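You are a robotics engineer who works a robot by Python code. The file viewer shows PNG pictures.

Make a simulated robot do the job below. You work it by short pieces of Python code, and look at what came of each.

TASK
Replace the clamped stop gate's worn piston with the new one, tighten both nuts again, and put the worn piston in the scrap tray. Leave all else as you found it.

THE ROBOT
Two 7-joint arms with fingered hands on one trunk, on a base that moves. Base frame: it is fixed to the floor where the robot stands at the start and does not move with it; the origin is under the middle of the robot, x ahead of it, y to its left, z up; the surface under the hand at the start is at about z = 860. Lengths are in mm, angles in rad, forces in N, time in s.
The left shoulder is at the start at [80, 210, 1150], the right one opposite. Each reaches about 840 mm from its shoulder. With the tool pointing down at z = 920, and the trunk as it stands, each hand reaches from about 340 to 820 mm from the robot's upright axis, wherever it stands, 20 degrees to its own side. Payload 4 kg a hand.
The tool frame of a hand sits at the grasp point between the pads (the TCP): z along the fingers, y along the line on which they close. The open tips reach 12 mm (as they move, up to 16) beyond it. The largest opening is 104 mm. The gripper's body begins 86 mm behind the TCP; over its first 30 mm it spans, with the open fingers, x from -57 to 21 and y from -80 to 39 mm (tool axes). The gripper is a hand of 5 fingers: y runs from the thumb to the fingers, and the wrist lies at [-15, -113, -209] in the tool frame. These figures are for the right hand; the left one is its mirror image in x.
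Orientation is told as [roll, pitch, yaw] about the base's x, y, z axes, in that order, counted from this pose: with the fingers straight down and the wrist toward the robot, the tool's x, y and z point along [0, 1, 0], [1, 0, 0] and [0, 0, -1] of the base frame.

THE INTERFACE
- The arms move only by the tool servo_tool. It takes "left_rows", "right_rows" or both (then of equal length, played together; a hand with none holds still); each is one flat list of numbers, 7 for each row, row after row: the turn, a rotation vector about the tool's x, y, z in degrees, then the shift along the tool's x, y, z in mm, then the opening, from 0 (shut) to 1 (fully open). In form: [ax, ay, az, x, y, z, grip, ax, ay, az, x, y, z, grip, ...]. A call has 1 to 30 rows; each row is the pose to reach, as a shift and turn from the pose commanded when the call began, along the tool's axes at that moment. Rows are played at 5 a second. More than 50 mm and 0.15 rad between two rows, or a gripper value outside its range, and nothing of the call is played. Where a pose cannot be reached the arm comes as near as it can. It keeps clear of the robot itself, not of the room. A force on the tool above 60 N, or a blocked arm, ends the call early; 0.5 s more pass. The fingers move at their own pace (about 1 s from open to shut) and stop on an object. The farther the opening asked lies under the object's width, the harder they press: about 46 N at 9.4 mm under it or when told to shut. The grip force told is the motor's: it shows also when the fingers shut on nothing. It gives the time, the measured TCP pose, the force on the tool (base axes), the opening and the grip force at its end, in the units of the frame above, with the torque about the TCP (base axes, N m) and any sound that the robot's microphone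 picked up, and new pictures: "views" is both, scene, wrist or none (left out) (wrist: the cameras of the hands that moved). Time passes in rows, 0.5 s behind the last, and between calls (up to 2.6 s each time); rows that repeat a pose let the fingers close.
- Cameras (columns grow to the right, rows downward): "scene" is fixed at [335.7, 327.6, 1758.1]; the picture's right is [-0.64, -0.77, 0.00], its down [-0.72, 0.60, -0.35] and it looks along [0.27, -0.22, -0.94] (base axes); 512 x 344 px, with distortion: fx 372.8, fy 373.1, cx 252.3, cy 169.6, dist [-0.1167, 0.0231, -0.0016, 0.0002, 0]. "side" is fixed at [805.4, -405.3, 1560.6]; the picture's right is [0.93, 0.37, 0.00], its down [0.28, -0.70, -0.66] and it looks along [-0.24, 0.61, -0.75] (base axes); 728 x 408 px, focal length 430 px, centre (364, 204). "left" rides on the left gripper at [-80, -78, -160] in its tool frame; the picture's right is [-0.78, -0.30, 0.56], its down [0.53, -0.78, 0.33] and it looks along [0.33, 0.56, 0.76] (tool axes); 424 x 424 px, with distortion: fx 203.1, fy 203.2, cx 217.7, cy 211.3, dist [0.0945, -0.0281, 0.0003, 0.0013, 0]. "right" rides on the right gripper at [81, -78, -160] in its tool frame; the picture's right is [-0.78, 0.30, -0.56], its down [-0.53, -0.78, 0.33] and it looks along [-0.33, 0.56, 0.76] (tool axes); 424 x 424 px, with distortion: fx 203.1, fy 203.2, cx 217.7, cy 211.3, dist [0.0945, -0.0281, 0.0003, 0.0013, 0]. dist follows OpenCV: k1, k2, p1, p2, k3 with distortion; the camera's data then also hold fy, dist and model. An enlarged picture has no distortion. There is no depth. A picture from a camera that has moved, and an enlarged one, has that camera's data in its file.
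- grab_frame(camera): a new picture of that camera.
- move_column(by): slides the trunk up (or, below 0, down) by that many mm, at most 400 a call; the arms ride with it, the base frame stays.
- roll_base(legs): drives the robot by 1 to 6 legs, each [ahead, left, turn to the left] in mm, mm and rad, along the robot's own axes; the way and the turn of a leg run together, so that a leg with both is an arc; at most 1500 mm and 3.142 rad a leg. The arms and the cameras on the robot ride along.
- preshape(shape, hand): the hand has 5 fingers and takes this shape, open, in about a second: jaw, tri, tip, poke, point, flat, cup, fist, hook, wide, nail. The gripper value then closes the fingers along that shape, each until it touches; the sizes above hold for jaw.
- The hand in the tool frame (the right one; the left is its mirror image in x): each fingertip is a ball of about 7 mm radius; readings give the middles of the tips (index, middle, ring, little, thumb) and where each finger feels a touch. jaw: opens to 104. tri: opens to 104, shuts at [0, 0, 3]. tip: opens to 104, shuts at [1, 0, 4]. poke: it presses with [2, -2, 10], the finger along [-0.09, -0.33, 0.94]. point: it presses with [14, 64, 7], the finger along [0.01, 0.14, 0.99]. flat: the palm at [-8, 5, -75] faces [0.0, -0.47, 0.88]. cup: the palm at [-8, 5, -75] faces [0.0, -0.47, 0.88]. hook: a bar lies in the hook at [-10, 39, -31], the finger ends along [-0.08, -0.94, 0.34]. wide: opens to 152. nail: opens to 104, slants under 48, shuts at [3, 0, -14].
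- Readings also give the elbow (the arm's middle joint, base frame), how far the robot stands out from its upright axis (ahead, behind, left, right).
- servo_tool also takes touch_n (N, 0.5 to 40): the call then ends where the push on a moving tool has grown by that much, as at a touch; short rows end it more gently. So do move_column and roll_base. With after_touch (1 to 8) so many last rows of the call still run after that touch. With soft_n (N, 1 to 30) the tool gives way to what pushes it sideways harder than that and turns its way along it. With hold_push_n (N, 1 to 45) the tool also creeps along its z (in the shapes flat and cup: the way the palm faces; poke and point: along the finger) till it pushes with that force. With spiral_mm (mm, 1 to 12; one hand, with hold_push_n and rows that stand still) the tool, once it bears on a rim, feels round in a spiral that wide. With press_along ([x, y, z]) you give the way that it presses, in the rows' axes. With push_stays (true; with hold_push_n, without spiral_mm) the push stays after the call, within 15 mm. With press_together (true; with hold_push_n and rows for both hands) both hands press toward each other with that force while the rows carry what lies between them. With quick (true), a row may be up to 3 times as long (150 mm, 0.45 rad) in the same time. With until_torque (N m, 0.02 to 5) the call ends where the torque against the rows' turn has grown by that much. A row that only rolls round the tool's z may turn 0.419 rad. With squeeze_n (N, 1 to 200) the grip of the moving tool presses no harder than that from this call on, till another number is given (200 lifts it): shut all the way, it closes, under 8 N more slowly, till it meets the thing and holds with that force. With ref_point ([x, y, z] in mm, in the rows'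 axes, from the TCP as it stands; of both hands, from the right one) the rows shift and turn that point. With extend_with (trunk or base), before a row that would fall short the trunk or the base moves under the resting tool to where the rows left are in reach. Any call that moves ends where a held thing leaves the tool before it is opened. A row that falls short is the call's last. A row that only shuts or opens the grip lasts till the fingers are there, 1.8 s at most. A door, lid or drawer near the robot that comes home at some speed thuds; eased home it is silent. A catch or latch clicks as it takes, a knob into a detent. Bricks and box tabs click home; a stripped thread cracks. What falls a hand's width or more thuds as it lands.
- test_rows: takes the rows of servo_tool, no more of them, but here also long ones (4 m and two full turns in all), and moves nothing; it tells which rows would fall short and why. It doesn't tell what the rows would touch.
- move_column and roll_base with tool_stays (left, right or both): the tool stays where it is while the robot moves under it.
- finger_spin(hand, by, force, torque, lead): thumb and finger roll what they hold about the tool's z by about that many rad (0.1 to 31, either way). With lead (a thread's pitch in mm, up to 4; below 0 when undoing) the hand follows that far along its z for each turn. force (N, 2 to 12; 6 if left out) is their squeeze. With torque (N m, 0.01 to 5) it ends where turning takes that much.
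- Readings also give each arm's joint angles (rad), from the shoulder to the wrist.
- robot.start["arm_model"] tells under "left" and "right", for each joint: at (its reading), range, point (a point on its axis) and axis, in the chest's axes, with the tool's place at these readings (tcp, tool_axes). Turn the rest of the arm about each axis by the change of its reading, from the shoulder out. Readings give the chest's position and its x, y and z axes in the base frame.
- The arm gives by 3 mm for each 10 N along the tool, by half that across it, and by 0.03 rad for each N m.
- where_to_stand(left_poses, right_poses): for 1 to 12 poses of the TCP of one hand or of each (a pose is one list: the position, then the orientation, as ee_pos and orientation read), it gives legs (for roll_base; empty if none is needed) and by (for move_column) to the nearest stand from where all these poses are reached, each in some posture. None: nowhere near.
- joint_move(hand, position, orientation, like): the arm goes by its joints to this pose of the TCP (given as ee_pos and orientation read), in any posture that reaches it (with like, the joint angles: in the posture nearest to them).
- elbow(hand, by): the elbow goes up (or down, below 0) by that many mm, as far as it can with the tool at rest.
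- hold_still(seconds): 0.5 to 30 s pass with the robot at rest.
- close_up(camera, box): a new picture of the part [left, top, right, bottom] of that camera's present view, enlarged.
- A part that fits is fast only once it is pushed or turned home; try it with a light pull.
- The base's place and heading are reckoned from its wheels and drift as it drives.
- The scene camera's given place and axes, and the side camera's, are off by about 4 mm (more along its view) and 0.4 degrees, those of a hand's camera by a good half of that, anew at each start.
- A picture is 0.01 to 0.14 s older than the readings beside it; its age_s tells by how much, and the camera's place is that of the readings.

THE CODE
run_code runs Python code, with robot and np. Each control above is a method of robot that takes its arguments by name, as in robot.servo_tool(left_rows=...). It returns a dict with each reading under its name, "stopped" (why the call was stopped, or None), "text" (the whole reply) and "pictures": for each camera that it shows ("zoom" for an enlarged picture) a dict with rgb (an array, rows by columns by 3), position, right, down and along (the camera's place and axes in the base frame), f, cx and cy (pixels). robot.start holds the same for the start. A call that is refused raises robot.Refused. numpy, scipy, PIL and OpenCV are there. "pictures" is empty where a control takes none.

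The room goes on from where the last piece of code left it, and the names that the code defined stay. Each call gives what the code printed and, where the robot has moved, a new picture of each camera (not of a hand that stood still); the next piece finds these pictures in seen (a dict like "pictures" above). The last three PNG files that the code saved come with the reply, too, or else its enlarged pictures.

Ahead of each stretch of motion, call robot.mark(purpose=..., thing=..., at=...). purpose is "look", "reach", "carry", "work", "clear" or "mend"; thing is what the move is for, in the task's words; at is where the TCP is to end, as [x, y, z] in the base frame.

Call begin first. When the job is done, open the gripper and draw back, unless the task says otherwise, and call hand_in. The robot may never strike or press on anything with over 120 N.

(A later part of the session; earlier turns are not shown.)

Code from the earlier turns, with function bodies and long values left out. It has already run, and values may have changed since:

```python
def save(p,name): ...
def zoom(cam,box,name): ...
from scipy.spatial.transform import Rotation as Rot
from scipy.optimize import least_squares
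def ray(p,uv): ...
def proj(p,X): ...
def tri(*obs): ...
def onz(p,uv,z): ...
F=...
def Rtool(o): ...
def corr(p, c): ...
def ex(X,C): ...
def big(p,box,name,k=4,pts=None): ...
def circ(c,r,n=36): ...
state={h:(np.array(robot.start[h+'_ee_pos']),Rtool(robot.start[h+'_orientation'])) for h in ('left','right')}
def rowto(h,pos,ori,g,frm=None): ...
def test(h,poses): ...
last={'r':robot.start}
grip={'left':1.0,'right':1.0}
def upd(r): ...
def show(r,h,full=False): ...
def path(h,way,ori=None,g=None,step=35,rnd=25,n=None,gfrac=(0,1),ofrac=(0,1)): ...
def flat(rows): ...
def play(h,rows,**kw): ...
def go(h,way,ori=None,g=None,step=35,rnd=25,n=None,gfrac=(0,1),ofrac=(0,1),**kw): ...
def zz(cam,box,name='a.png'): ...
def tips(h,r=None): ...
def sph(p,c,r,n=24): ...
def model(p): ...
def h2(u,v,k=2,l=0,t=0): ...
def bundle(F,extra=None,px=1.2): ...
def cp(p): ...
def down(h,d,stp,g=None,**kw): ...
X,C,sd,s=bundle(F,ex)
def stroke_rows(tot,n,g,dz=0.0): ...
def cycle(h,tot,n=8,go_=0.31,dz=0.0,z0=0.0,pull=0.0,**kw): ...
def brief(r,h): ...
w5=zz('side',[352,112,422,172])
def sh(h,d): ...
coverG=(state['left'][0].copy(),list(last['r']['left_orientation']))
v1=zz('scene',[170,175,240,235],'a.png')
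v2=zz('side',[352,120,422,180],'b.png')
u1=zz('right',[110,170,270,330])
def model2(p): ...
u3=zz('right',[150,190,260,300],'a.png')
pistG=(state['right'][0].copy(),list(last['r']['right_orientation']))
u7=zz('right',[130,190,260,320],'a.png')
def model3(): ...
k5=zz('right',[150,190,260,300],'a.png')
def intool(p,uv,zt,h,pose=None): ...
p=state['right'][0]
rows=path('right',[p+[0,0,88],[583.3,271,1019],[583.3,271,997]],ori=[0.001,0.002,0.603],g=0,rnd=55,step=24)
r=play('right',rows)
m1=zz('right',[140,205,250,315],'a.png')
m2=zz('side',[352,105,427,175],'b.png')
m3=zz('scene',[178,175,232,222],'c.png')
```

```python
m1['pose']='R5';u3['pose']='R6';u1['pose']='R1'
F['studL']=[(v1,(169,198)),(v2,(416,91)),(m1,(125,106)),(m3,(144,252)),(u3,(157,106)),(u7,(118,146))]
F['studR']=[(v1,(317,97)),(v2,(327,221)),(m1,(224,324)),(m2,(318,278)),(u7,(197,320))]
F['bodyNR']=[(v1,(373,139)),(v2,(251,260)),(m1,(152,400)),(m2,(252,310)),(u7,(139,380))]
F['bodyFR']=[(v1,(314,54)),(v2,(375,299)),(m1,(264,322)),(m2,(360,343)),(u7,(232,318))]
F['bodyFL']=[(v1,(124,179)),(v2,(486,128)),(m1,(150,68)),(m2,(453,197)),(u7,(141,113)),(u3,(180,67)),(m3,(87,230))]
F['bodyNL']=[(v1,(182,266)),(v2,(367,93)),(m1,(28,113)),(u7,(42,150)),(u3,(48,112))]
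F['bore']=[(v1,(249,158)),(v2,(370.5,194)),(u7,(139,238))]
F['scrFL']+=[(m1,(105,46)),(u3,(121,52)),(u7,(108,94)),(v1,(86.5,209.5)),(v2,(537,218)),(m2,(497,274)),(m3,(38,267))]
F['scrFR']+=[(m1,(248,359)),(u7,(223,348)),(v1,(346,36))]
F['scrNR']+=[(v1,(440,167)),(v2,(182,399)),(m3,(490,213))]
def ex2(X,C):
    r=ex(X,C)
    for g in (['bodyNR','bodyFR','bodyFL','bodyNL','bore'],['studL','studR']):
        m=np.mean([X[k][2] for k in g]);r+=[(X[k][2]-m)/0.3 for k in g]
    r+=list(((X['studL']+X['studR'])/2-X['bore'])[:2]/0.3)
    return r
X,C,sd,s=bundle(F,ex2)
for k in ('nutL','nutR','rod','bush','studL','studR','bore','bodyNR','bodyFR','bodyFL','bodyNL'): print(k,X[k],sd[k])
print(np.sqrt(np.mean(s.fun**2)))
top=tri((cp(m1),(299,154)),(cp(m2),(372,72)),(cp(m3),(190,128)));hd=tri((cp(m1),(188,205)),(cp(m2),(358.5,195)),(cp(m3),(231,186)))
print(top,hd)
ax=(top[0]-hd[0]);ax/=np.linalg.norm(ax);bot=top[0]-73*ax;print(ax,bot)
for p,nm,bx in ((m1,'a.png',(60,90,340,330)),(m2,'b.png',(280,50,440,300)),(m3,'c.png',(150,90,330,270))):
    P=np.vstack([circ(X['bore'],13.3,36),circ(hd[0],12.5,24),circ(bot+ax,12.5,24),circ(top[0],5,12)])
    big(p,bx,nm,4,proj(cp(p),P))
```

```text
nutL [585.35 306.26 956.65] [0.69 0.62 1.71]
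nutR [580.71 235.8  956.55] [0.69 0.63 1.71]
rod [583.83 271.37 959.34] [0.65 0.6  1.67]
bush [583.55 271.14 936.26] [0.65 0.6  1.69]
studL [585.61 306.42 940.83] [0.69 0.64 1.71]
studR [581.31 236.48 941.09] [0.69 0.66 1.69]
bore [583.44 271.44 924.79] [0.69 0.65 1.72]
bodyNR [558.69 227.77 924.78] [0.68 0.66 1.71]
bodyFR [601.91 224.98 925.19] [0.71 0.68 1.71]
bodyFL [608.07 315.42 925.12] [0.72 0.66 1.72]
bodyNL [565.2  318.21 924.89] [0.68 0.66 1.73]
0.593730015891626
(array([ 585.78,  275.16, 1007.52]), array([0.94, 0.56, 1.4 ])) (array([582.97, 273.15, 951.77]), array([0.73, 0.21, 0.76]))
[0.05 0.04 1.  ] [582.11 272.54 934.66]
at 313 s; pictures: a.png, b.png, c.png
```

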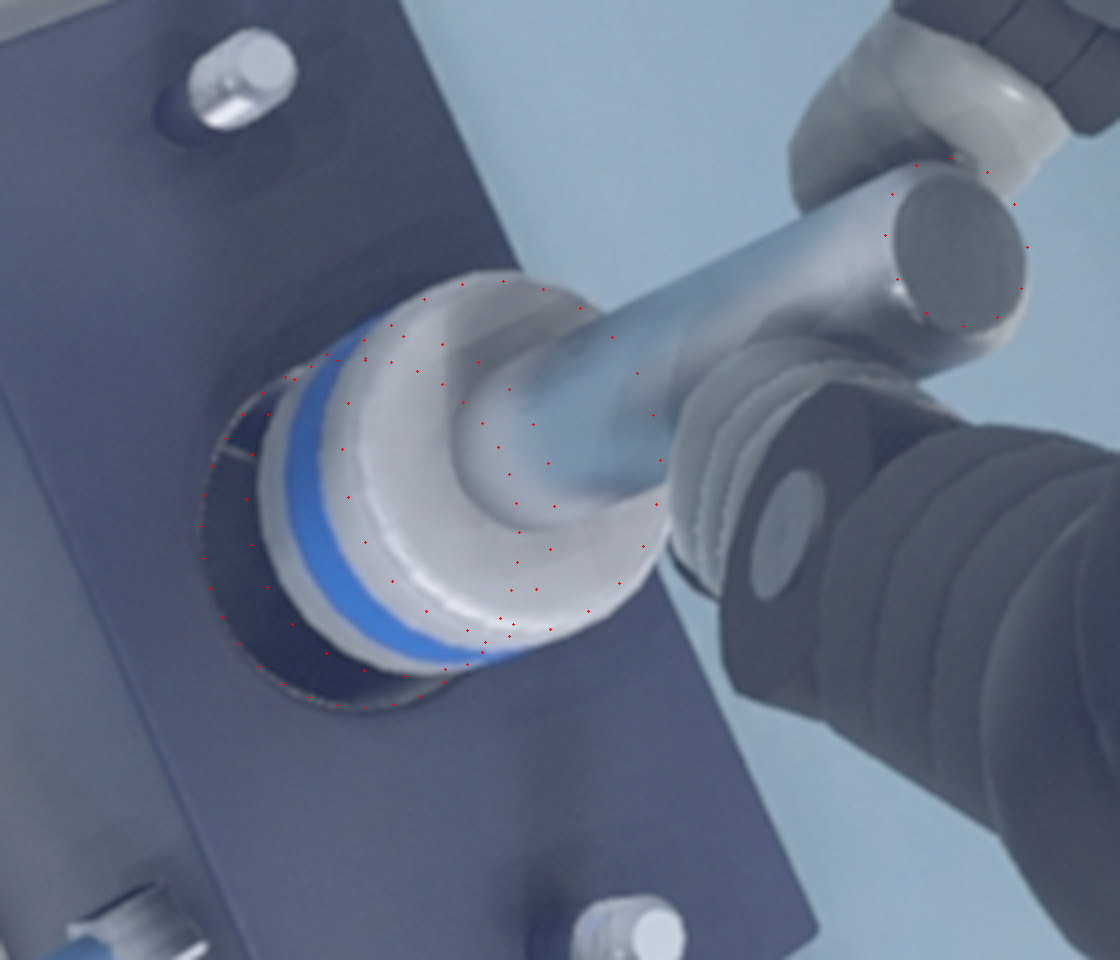

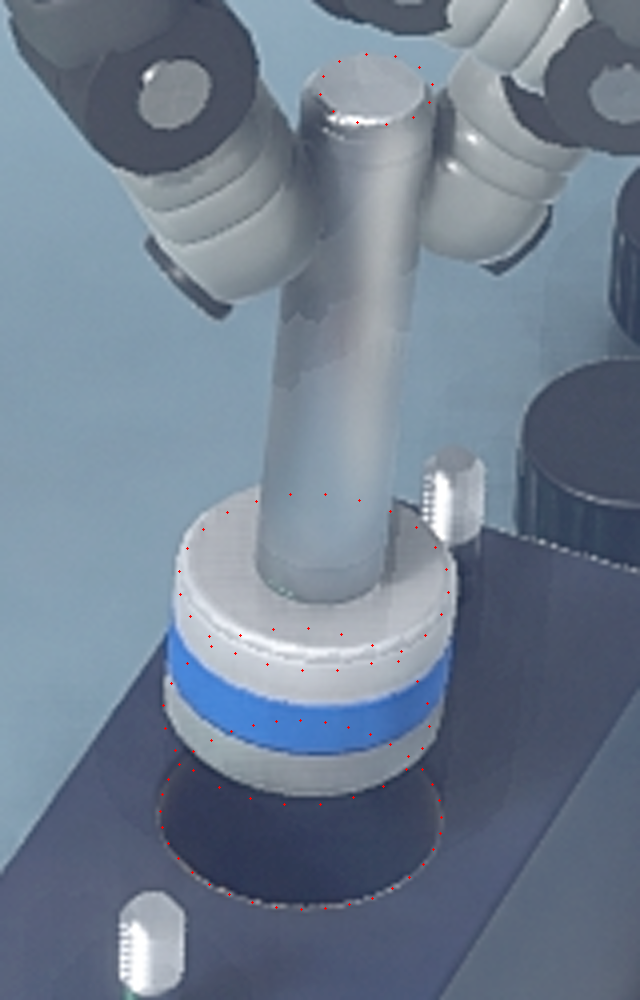

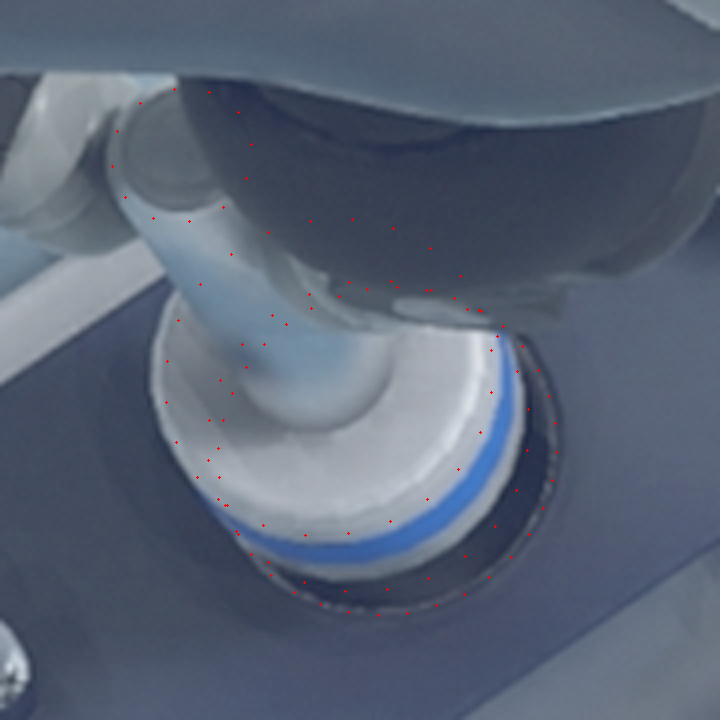

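```python
obs=[(cp(m1),proj(cp(m1),hd[0])[0]+np.array([10,-3])/4),(cp(m2),proj(cp(m2),hd[0])[0]+np.array([2,-10])/4),(cp(m3),proj(cp(m3),hd[0])[0]+np.array([-7,-8])/4)]
hd2=tri(*obs)
top2=tri((cp(m1),h2(960,248,4,60,90)),(cp(m2),h2(368,86,4,280,50)),(cp(m3),h2(178,152,4,150,90)))
print(hd2,top2)
ax=top2[0]-hd2[0];ax/=np.linalg.norm(ax);bot=hd2[0]-16*ax;print(np.round(ax,3).tolist(),bot,X['bore'])
for p,nm,bx in ((m1,'a.png',(60,90,340,330)),(m2,'b.png',(280,50,440,300)),(m3,'c.png',(150,90,330,270))):
    Rr=Rot.align_vectors([ax],[[0,0,1]])[0]
    P=np.vstack([circ(X['bore'],13.3,36),hd2[0]-.7*ax+Rr.apply(circ([0,0,0],13,24)),bot+.7*ax+Rr.apply(circ([0,0,0],13,24)),top2[0]+Rr.apply(circ([0,0,0],4.8,12))])
    big(p,bx,nm,4,proj(cp(p),P))
```

```text
(array([583.22, 273.16, 953.05]), array([0.13, 0.1 , 0.23])) (array([ 585.49,  274.94, 1008.02]), array([0.18, 0.38, 0.53]))
[0.041, 0.032, 0.999] [582.56 272.64 937.07] [583.44 271.44 924.79]
at 313 s; pictures: a.png, b.png, c.png
```

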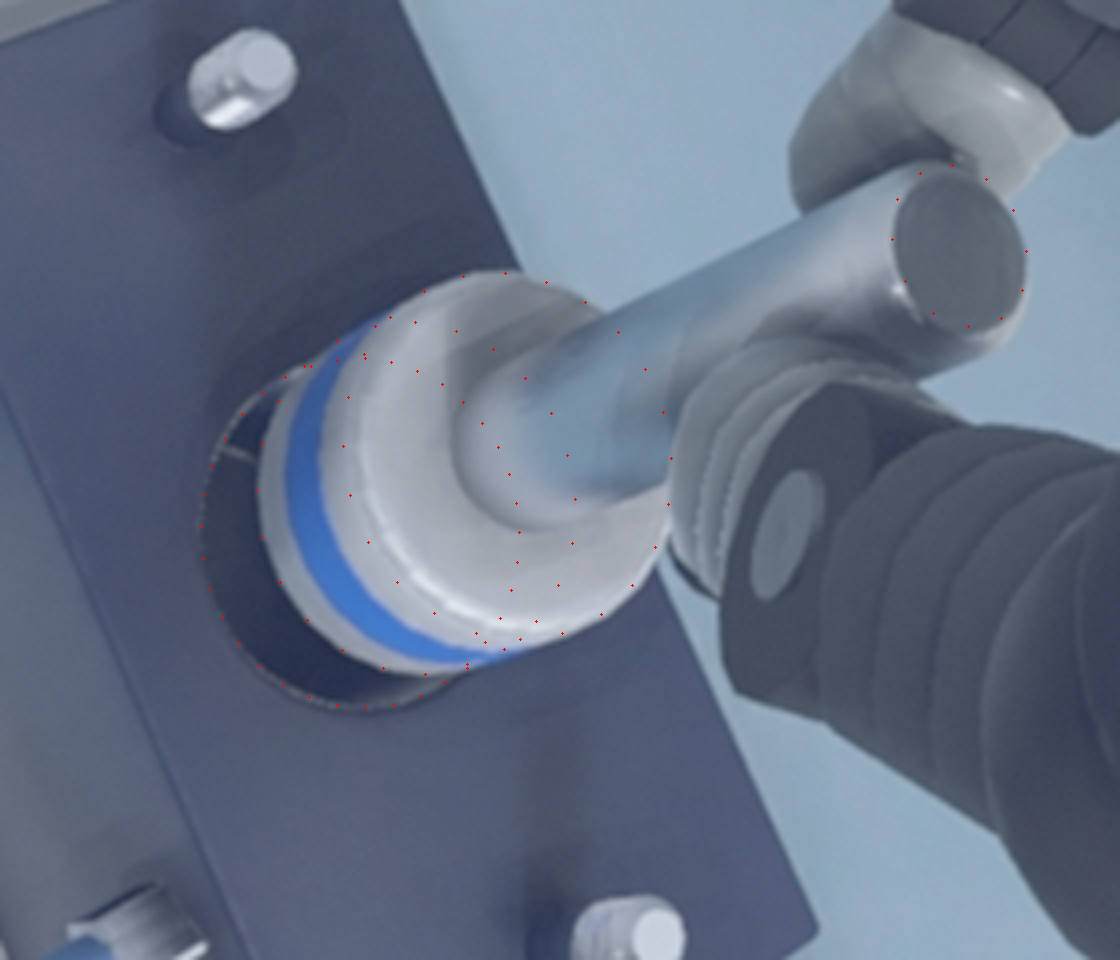

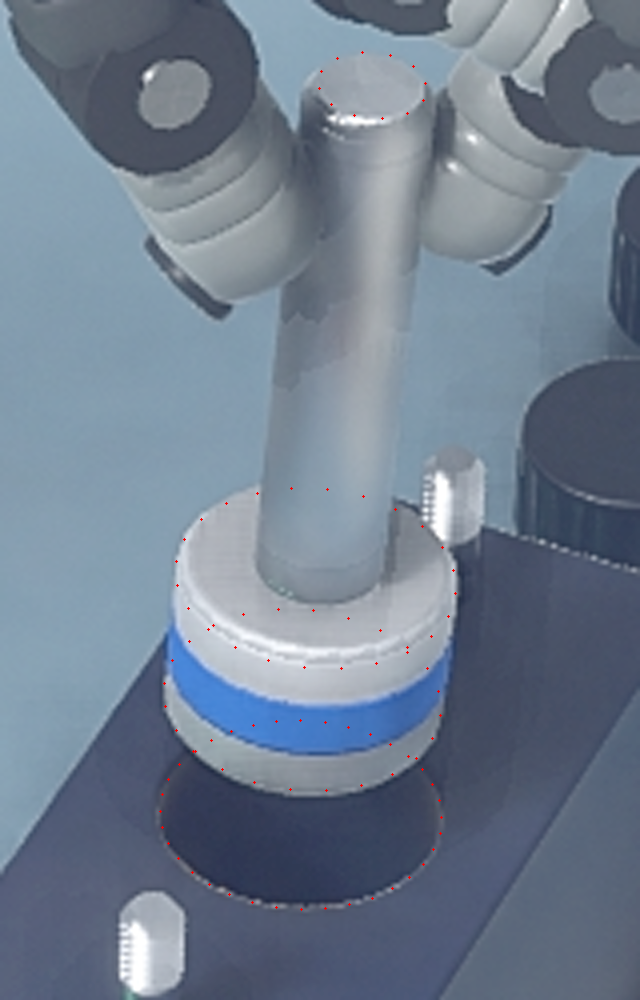

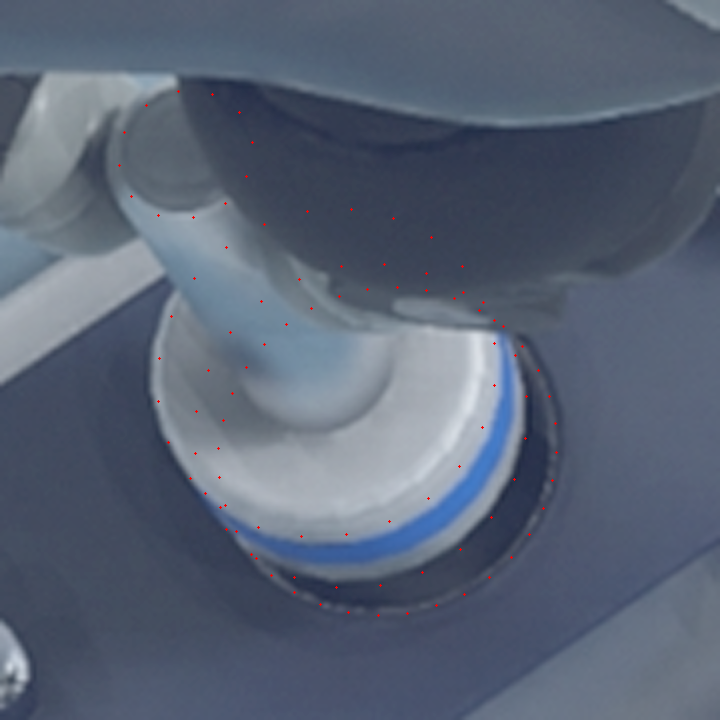

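```python
p,R=state['right']
Q=Rot.align_vectors([[0,0,1]],[ax])[0]
tgt=np.array([583.45,271.4,927.8])
pn=tgt+Q.apply(p-bot);Rn=Q.as_matrix()@R
fin=np.array(rowto('right',pn,Rn,0.0));print(pn,fin)
rows=[list(fin*u) for u in (0.3,0.7,1.0)]
r=play('right',rows);show(r,'right')
m4=zz('right',[140,205,250,315],'a.png');m5=zz('side',[352,105,427,175],'b.png');m6=zz('scene',[178,175,232,222],'c.png');m4['pose']='R7'
for p_,nm,bx in ((m5,'b.png',(280,50,440,300)),(m6,'c.png',(150,90,330,270))):
    P=np.vstack([circ(X['bore'],13.3,36),circ(tgt+[0,0,15.3],13,24),circ(tgt+[0,0,71],4.8,12)])
    big(p_,bx,nm,4,proj(cp(p_),P))
```

```text
[582.88 268.79 988.61] [-3.    0.17 -0.   -1.73 -3.22  9.27  0.  ]
t 314.0 stopped: None
   ee_pos [582.0, 269.8, 988.9];   orientation [0.001, -0.051, 0.604];   wrist_force [-0.5, -0.2, -0.6];   torque [0.01, 0.01, -0.01];   finger_gap 10.8;   grip_force 10.1;
   | left_touch: [[-8.5, 20.0, 4.2], [7.6, 20.2, 4.7], -, -, [0.9, -24.3, 2.7]]
   | right_fingertips: [[1.2, 11.4, 4.0], [-7.7, -3.0, -58.8], [-25.1, -4.9, -64.1], [-36.9, -4.5, -70.5], [1.1, -10.3, 2.2]]
   | right_touch: [[2.6, 6.4, 2.6], -, -, -, [1.2, -5.3, 1.7]]
   | right joints allow a turn about the tool's z of: [0.524, -0.698]
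at 314 s; pictures: scene, right, side, a.png, b.png, c.png
```

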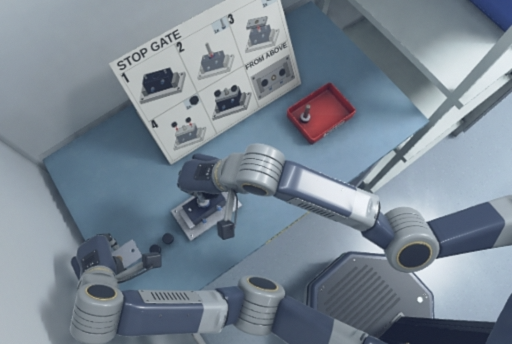

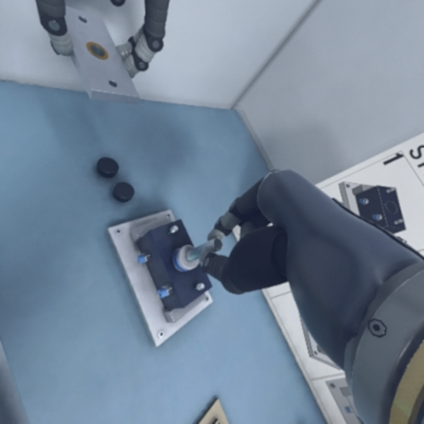

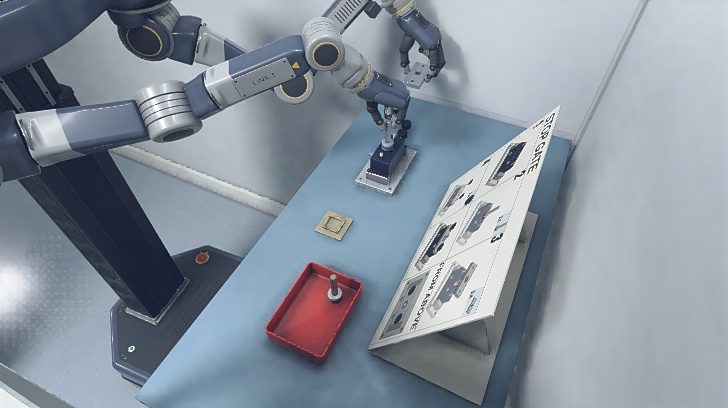

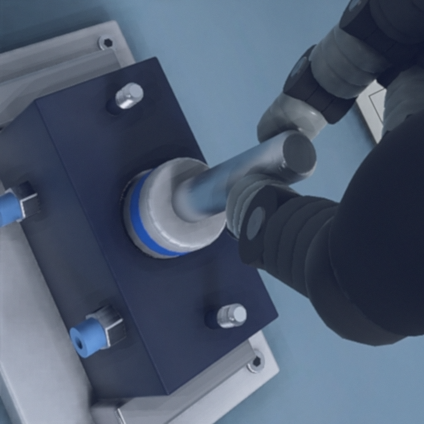

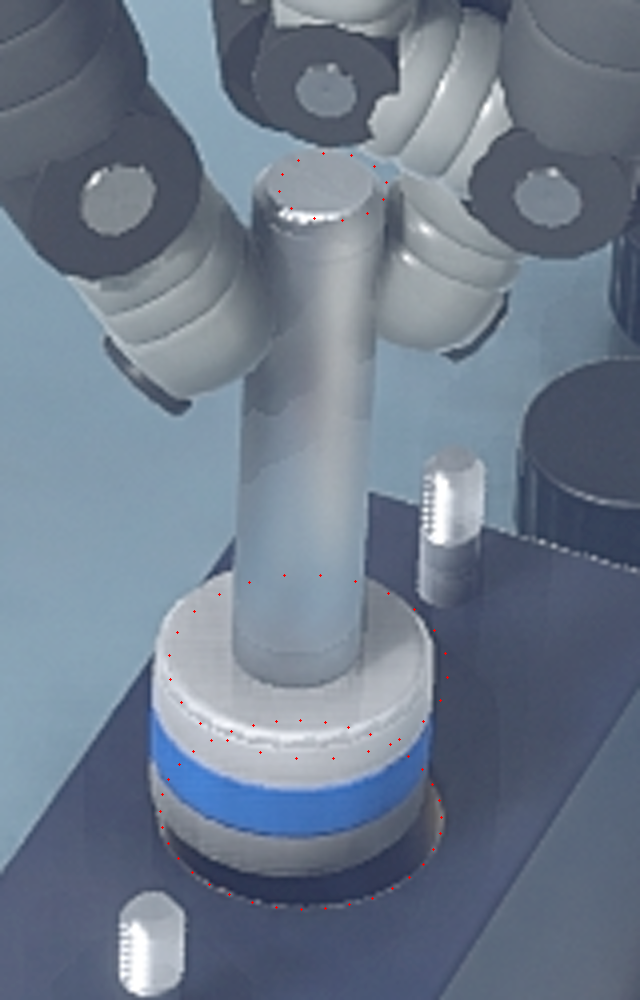

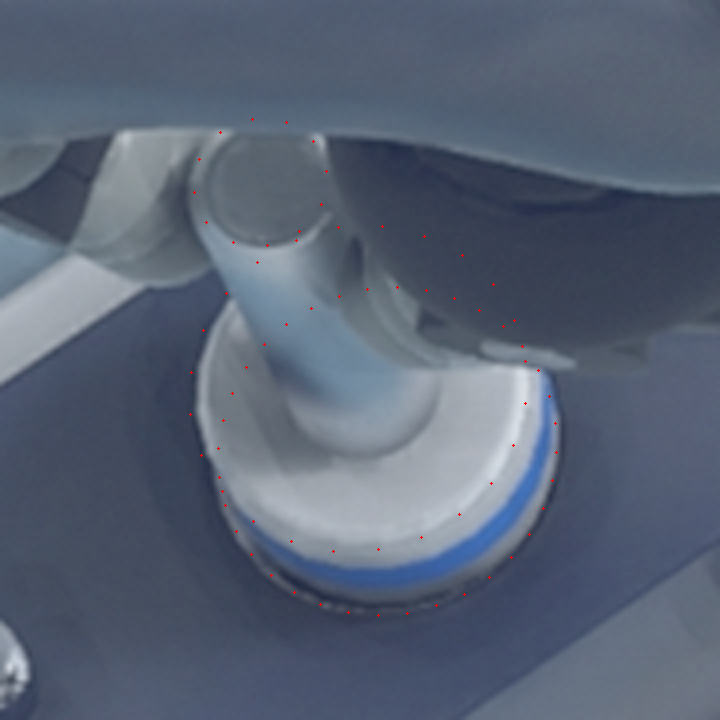

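```python
robot.mark(purpose='carry',thing='new piston',at=[583,269.5,949])
zs=[1,2.5,4,6,8,11,14.5,18,22,26,30,33,36,38,39.5,41,42.5,44]
rows=[[0,0,0]+sh('right',[0.9,0.0,-z])+[0.0] for z in zs]
r=play('right',rows,touch_n=3.5);show(r,'right')
m7=zz('right',[140,205,250,315],'a.png');m8=zz('side',[352,105,427,175],'b.png');m9=zz('scene',[178,175,232,222],'c.png')
```

```text
t 318.0 stopped: stopped in row 18 (right hand): the force on the tool changed by as much as was asked; the commanded pose now lies on the row's line, as far along as the tool got
   ee_pos [584.5, 268.2, 949.5];   orientation [0.001, -0.051, 0.604];   wrist_force [-0.7, -0.4, 0.6];   torque [-0.01, 0.0, 0.0];   finger_gap 9.9;   grip_force 9.8;
   | left_touch: [[-9.4, 20.5, 3.5], [8.0, 20.5, 3.7], -, -, [-0.4, -23.4, 2.7]]
   | right_fingertips: [[1.7, 10.2, 3.6], [-7.7, -3.0, -58.8], [-25.1, -4.9, -64.1], [-36.9, -4.5, -70.5], [0.6, -10.5, 2.8]]
   | right_touch: [[2.1, 5.7, 3.7], -, -, -, [0.4, -6.1, 2.1]]
   | right joints allow a turn about the tool's z of: [0.698, -0.698]
   | stopped in row 18 (right hand): the force on the tool changed by as much as was asked; the commanded pose now lies on the row's line, as far along as the tool got
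at 318 s; pictures: scene, right, side, a.png, b.png, c.png
```

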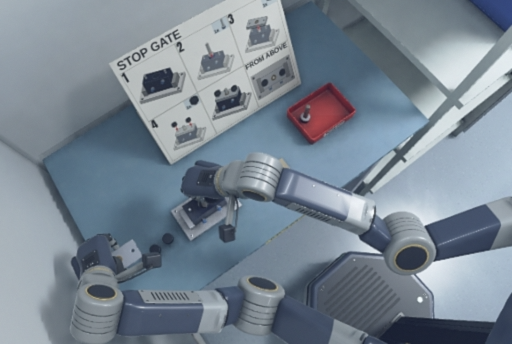

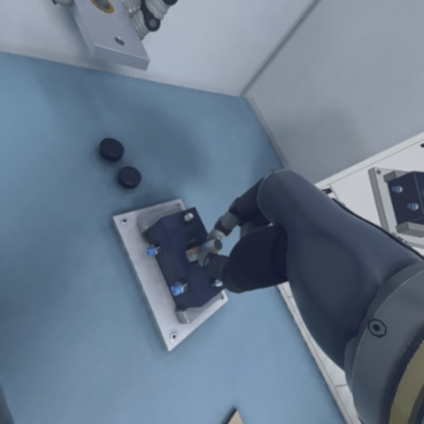

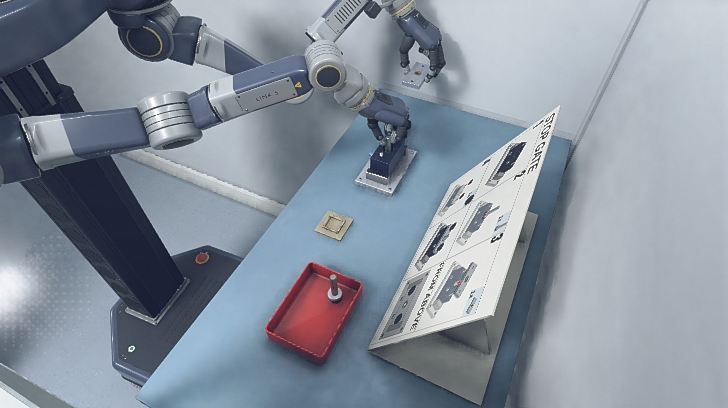

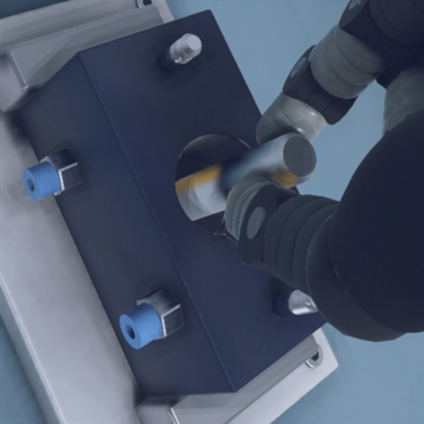

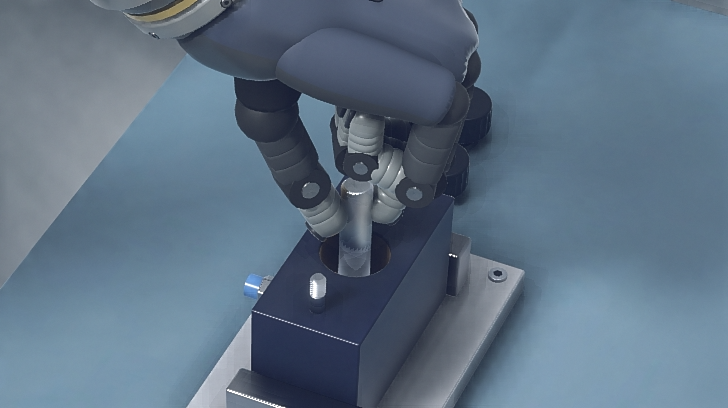

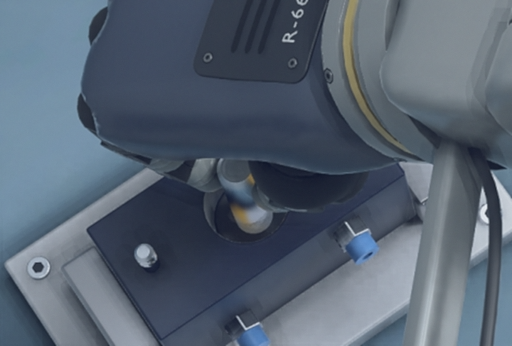

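```python
robot.mark(purpose='clear',thing='new piston',at=[500,-130,1010])
p=state['right'][0]
rows=[[0,0,0,0,0,0,0.18],[0,0,0,0,0,0,0.3]];grip['right']=0.3
rows+=path('right',[p+[0,0,62],[500,-130,1010]],ori=[0,0,0.3],g=0.6,rnd=30,step=40,ofrac=(0.1,1),gfrac=(0.1,1))
print(len(rows),robot.test_rows(right_rows=flat(rows))['text'].split('\n')[0])
r=play('right',rows);brief(r,'right')
n1=zz('scene',[170,175,240,235],'a.png');n2=zz('side',[352,120,422,180],'b.png');n3=zz('left',[170,170,330,330],'c.png')
print(r['chest position'],r['left_ee_pos'],r['left_orientation'],r['left_joint angles'])
```

```text
17 every row is in reach
322.9 None [497.3, -128.6, 1008.1] [0.001, -0.009, 0.301] F [0.2, 0.5, -0.2] T [-0.03, -0.02, 0.0] 61.5 0.1 None [249.6, 26.6, 1048.7]  
[2.8, 0.6, 1130.1] [581.9, 487.1, 984.0] [0.003, 0.004, -0.066] [0.438, 1.199, 0.422, 1.094, 0.037, -1.768, -0.752]
at 323 s; pictures: scene, right, side, a.png, b.png, c.png
```

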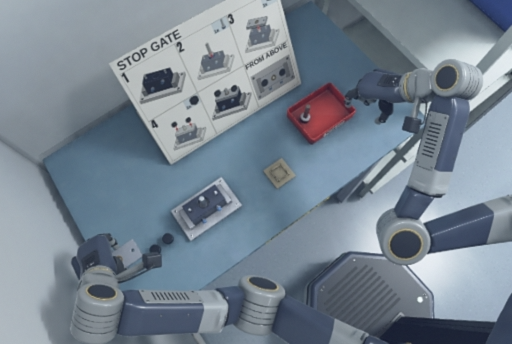

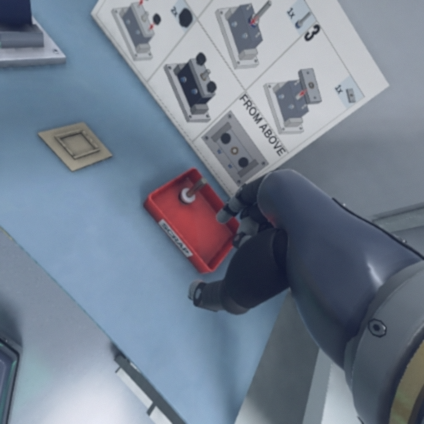

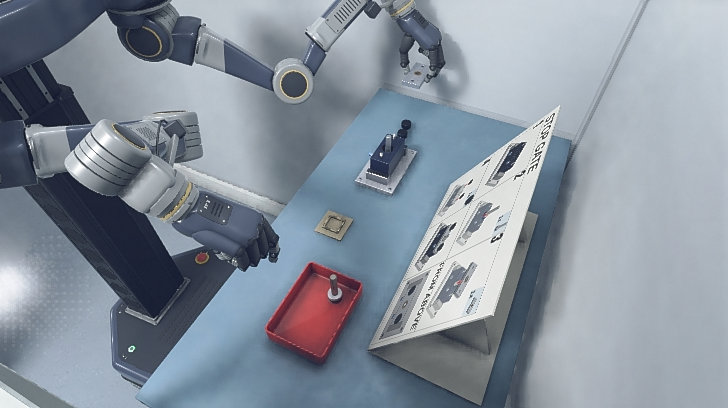

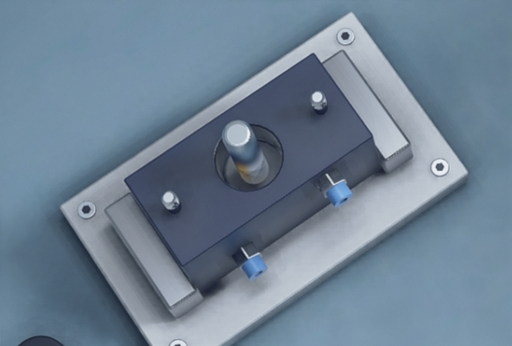

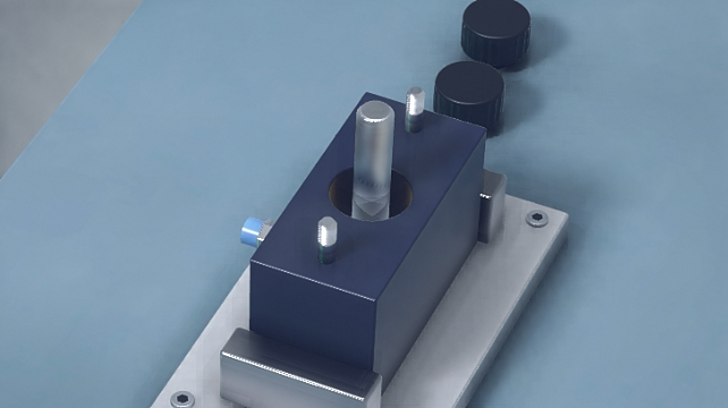

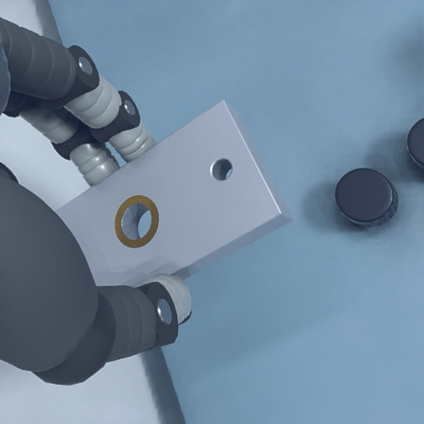

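```python
robot.mark(purpose='carry',thing='cover plate',at=[584.2,271.3,935.7])
r=go('left',[[584.0,271.2,986],[584.0,271.2,974]],ori=coverG[1],g=0,n=11,rnd=25);show(r,'left')
n4=zz('left',[170,170,330,330],'a.png');n5=zz('side',[345,105,425,180],'b.png');n6=zz('scene',[170,175,240,235],'c.png');n4['pose']='L9'
```

```text
t 325.5 stopped: None
   ee_pos [582.3, 270.1, 974.8];   orientation [0.004, 0.004, -0.066];   wrist_force [-0.2, -0.2, -1.2];   torque [0.02, -0.04, -0.03];   finger_gap 35.3;   grip_force 16.2;
   | left_fingertips: [[-8.6, 24.1, 5.4], [9.1, 24.4, 3.9], [24.6, -3.7, -65.5], [37.5, -6.4, -71.5], [0.0, -29.0, 3.6]]
   | left_touch: [[-9.0, 19.6, 3.8], [9.0, 20.0, 4.2], -, -, [0.0, -23.9, 3.1]]
   | left joints allow a turn about the tool's z of: [1.745, -2.269]
at 326 s; pictures: scene, left, side, a.png, b.png, c.png
```

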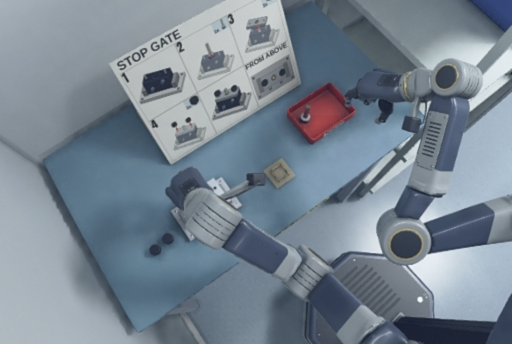

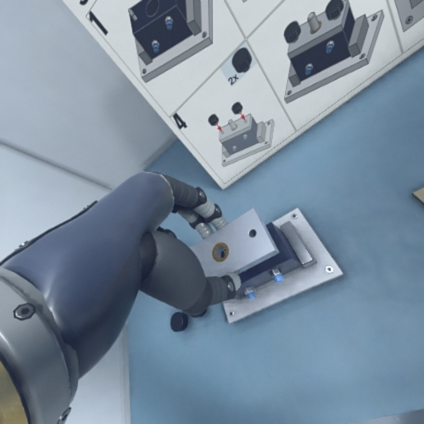

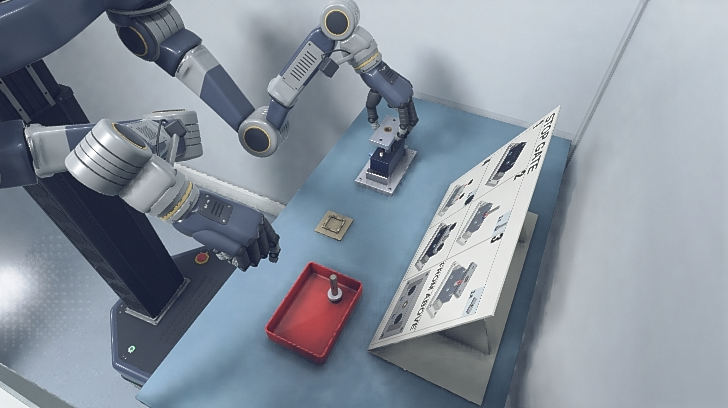

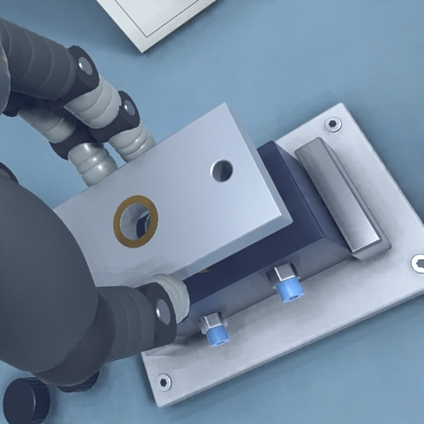

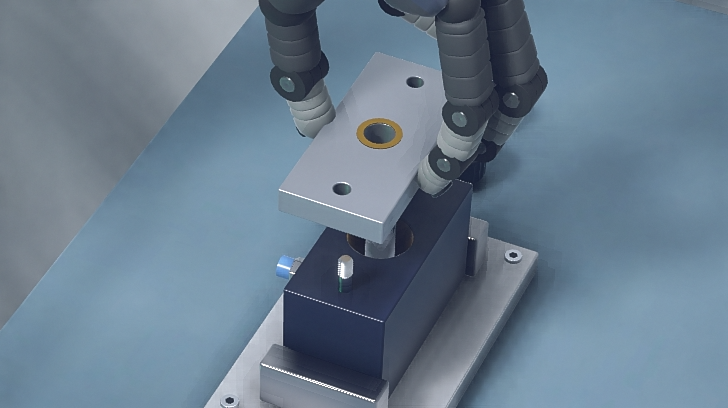

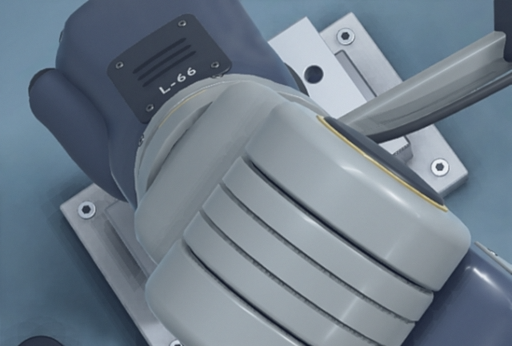

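```python
def fixpose(p,known):
    """refit this picture's camera pose to fixed gate features"""
    ps=np.array([1.2,1.2,1.2,.005,.005,.005]);base=corr(p,C[p['cam']])
    f=lambda x:np.r_[x,np.concatenate([proj(corr(base,x*ps),X[k])[0]-np.array(uv) for k,uv in known.items()])/0.8]
    s=least_squares(f,np.zeros(6));return corr(base,s.x*ps),s.fun
q4,e=fixpose(n4,{'scrFR':(333,124),'scrNR':(421,263),'scrNL':(164,382),'bodyFR':(273,140),'bodyNR':(323,235)});print(e)
hR=tri((q4,(221.5,170)),(cp(n5),(342,188)),(cp(n6),(314,74)));print('holeR',hR,X['studR'],X['nutR'])
b=tri((q4,(136,221.5)),(cp(n5),(380,133)));print('bush',b,X['bush'])
print('cNR',tri((q4,(281,212)),(cp(n5),(279,188))),X['covNR']);print('cFR',tri((q4,(225,102)),(cp(n5),(383,223)),(cp(n6),(306,16))),X['covFR'])
zc=b[0][2];print('holeL',onz(cp(n5),(415,82),zc),X['studL'],X['nutL'],'cNL',onz(cp(n5),(375,52),zc),X['covNL'])
print('rod',tri((cp(n1),(237,134)),(cp(n2),(375,109))),'old',tri((cp(v1),(238,134)),(cp(v2),(375,109))))
```

```text
[-0.83  0.98 -1.23  0.41 -0.3  -0.59  0.5  -1.3   0.57 -0.59 -0.42 -0.42 -1.73  0.71  0.76  1.44]
holeR (array([578.78, 235.94, 976.72]), array([0.28, 0.19, 0.17])) [581.31 236.48 941.09] [580.71 235.8  956.55]
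bush (array([580.98, 271.53, 976.66]), array([0.47, 0.47])) [583.55 271.14 936.26]
cNR (array([556.71, 226.39, 977.18]), array([0.34, 0.34])) [559.26 226.62 936.12]
cFR (array([599.62, 223.94, 975.63]), array([0.52, 0.34, 0.29])) [602.29 224.16 936.32]
holeL [583.21 307.05 976.66] [585.61 306.42 940.83] [585.35 306.26 956.65] cNL [561.85 319.25 976.66] [565.2  318.13 936.31]
rod (array([583.64, 271.62, 959.94]), array([0.09, 0.09])) old (array([583.53, 271.41, 960.02]), array([0.09, 0.09]))
at 326 s; pictures: none, as the robot has not moved
```

```python
rows=[[0,0,0]+sh('left',d)+[0.0] for d in ([1.5,0,-1.8],[2.4,-0.1,-4.0])]
r=play('left',rows);brief(r,'left')
n7=zz('left',[170,170,330,330],'a.png');n8=zz('side',[345,105,425,180],'b.png');n9=zz('scene',[170,175,240,235],'c.png')
```

```text
326.2 None [585.1, 270.1, 971.7] [0.003, 0.004, -0.066] F [-0.2, 0.3, -1.3] T [0.0, 0.0, 0.01] 35.3 15.5 [[-8.5, 19.9, 3.9], [8.9, 19.2, 4.1], None, None, [0.3, -24.1, 3.6]] [311.7, 196.9, 943.6]
at 326 s; pictures: scene, left, side, a.png, b.png, c.png
```

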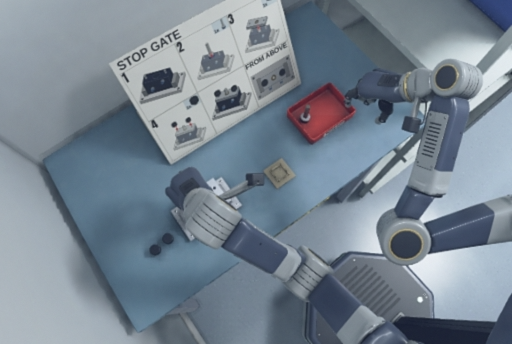

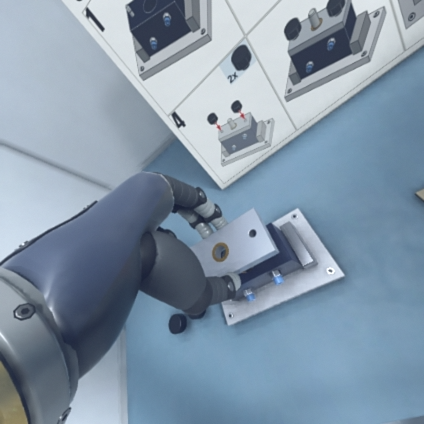

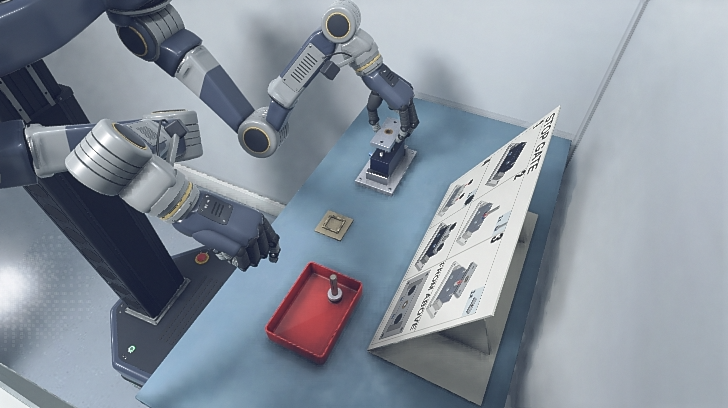

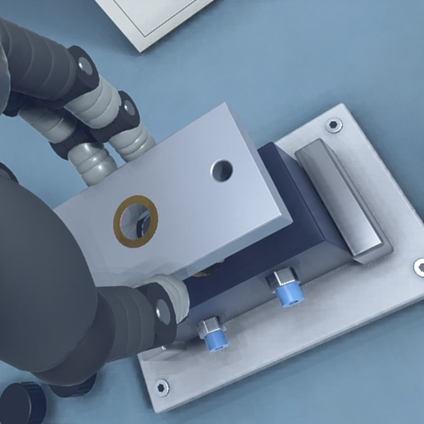

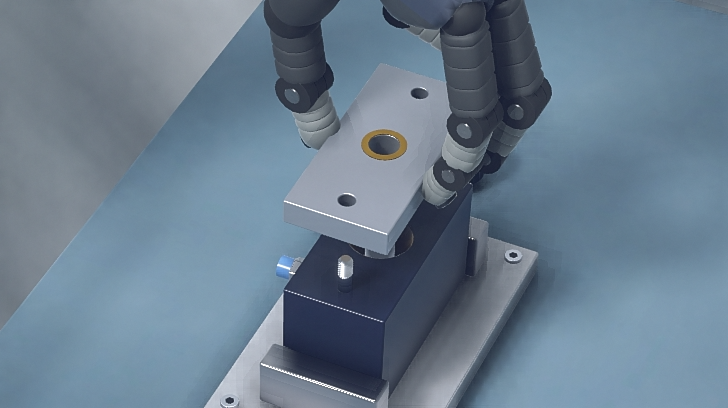

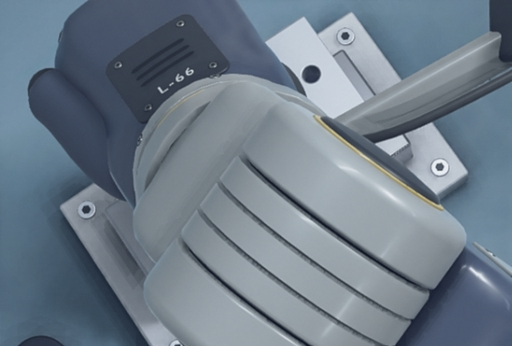

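```python
q7,e=fixpose(n7,{'scrFR':(335,125),'scrNR':(423,267),'scrNL':(162,387),'bodyFR':(273,142),'bodyNR':(324,239)})
hR=tri((q7,(221.5,170)),(cp(n8),(346.5,200)),(cp(n9),(311.5,74)));b=tri((q7,(136,221.5)),(cp(n8),(384.5,144.5)));print(hR,b)
d=np.array([583.55,271.4])-b[0][:2];print(d)
if np.linalg.norm(d)<1.2:
    zs=[1.5,3,4.5,6,8,10.5,13,15.5,17.5,19,20.5,22,23.5,25.5,28,30.5,33,35,36.5,38,39.5,41]
    r=play('left',[[0,0,0]+sh('left',[d[0]*.6,d[1]*.6,-z])+[0.0] for z in zs],touch_n=5);show(r,'left')
    n10=zz('left',[170,170,330,330],'a.png');n11=zz('side',[352,112,422,172],'b.png')
```

```text
(array([581.12, 236.14, 971.85]), array([0.52, 0.38, 0.16])) (array([583.37, 271.91, 971.97]), array([0.14, 0.14]))
[ 0.18 -0.51]
t 329.7 stopped: stopped in row 15 (left hand): the force on the tool changed by as much as was asked; the commanded pose now lies on the row's line, as far along as the tool got
   ee_pos [586.6, 270.7, 949.4];   orientation [0.003, 0.004, -0.066];   wrist_force [0.2, 1.2, -1.9];   torque [0.05, -0.01, -0.01];   finger_gap 35.6;   grip_force 15.7;
   | left_fingertips: [[-8.6, 24.1, 5.4], [9.1, 24.4, 3.9], [24.6, -3.7, -65.5], [37.5, -6.4, -71.5], [0.0, -29.0, 3.6]]
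   | left_touch: [[-8.6, 19.9, 4.0], [8.3, 19.4, 4.5], -, -, [0.3, -23.2, 3.1]]
   | left joints allow a turn about the tool's z of: [1.92, -2.269]
   | stopped in row 15 (left hand): the force on the tool changed by as much as was asked; the commanded pose now lies on the row's line, as far along as the tool got
at 330 s; pictures: scene, left, side, a.png, b.png
```

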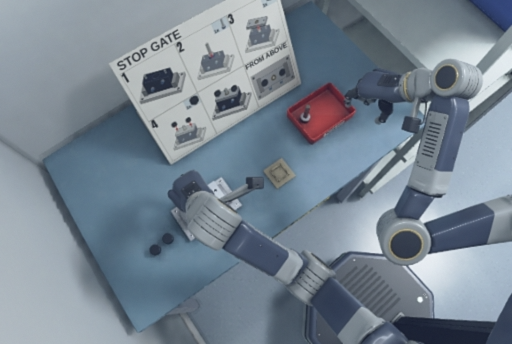

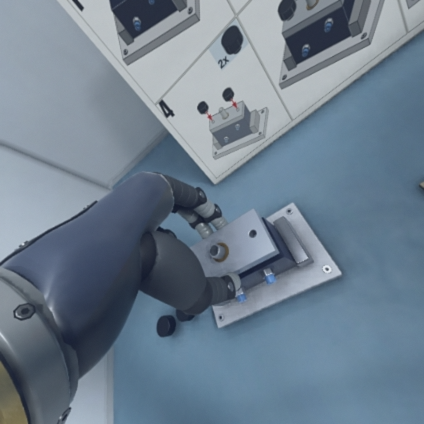

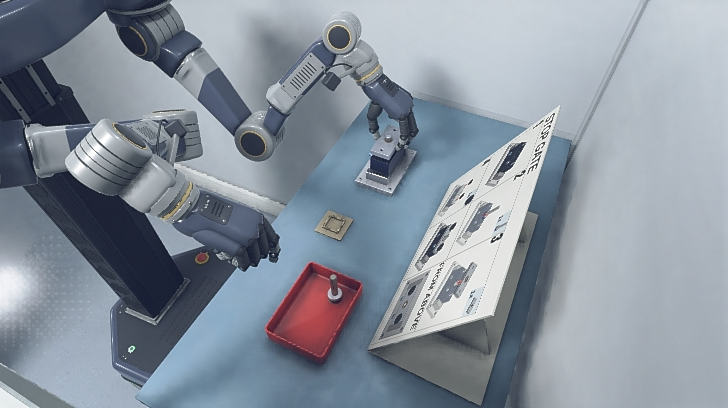

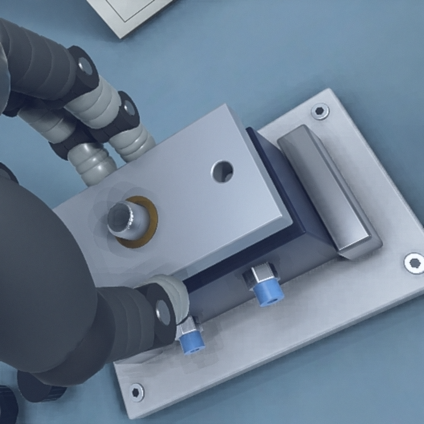

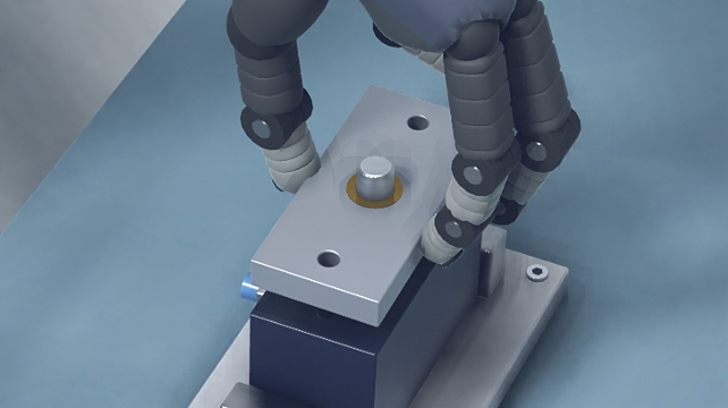

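```python
n12=zz('scene',[170,175,240,235],'c.png')
q10,e=fixpose(n10,{'scrFR':(320,111),'scrNR':(414,263),'scrNL':(136,392),'bodyNR':(306,232)});print(e)
hR=tri((q10,(222.5,171)),(cp(n11),(328.5,258)));b=tri((q10,(136,222)),(cp(n11),(375,188.5)));print(hR,b)
cNR=tri((q10,(282,213)),(cp(n11),(251,261)));cFR=tri((q10,(226,103)),(cp(n11),(379,301)));print(cNR,cFR)
for z in (949.5,950.5,951.5): print(z,'holeL',onz(cp(n11),(418,123),z),'cNL',onz(cp(n11),(371,84),z))
print('as seated: holes',onz(cp(w5),(326.5,288),936.2),onz(cp(w5),(414.5,157),936.2),X['studR'],X['studL'])
big(n11,(230,60,480,340),'a.png',3);big(w5,(230,90,480,370),'b.png',3)
```

```text
[-0.97  1.12 -0.17  0.01  0.05 -0.85 -0.1  -0.31  0.86 -0.88  0.28 -0.22 -1.1   1.41]
(array([581.8 , 235.57, 949.68]), array([0.09, 0.09])) (array([584.12, 271.08, 950.17]), array([0.05, 0.05]))
(array([559.89, 225.92, 949.21]), array([0.2, 0.2])) (array([602.56, 223.52, 948.82]), array([0.23, 0.23]))
949.5 holeL [585.81 307.56 949.5 ] cNL [564.81 320.69 949.5 ]
950.5 holeL [586.17 306.38 950.5 ] cNL [565.21 319.49 950.5 ]
951.5 holeL [586.53 305.21 951.5 ] cNL [565.6 318.3 951.5]
as seated: holes [581.16 236.36 936.2 ] [585.74 306.35 936.2 ] [581.31 236.48 941.09] [585.61 306.42 940.83]
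at 330 s; pictures: c.png, a.png, b.png
```

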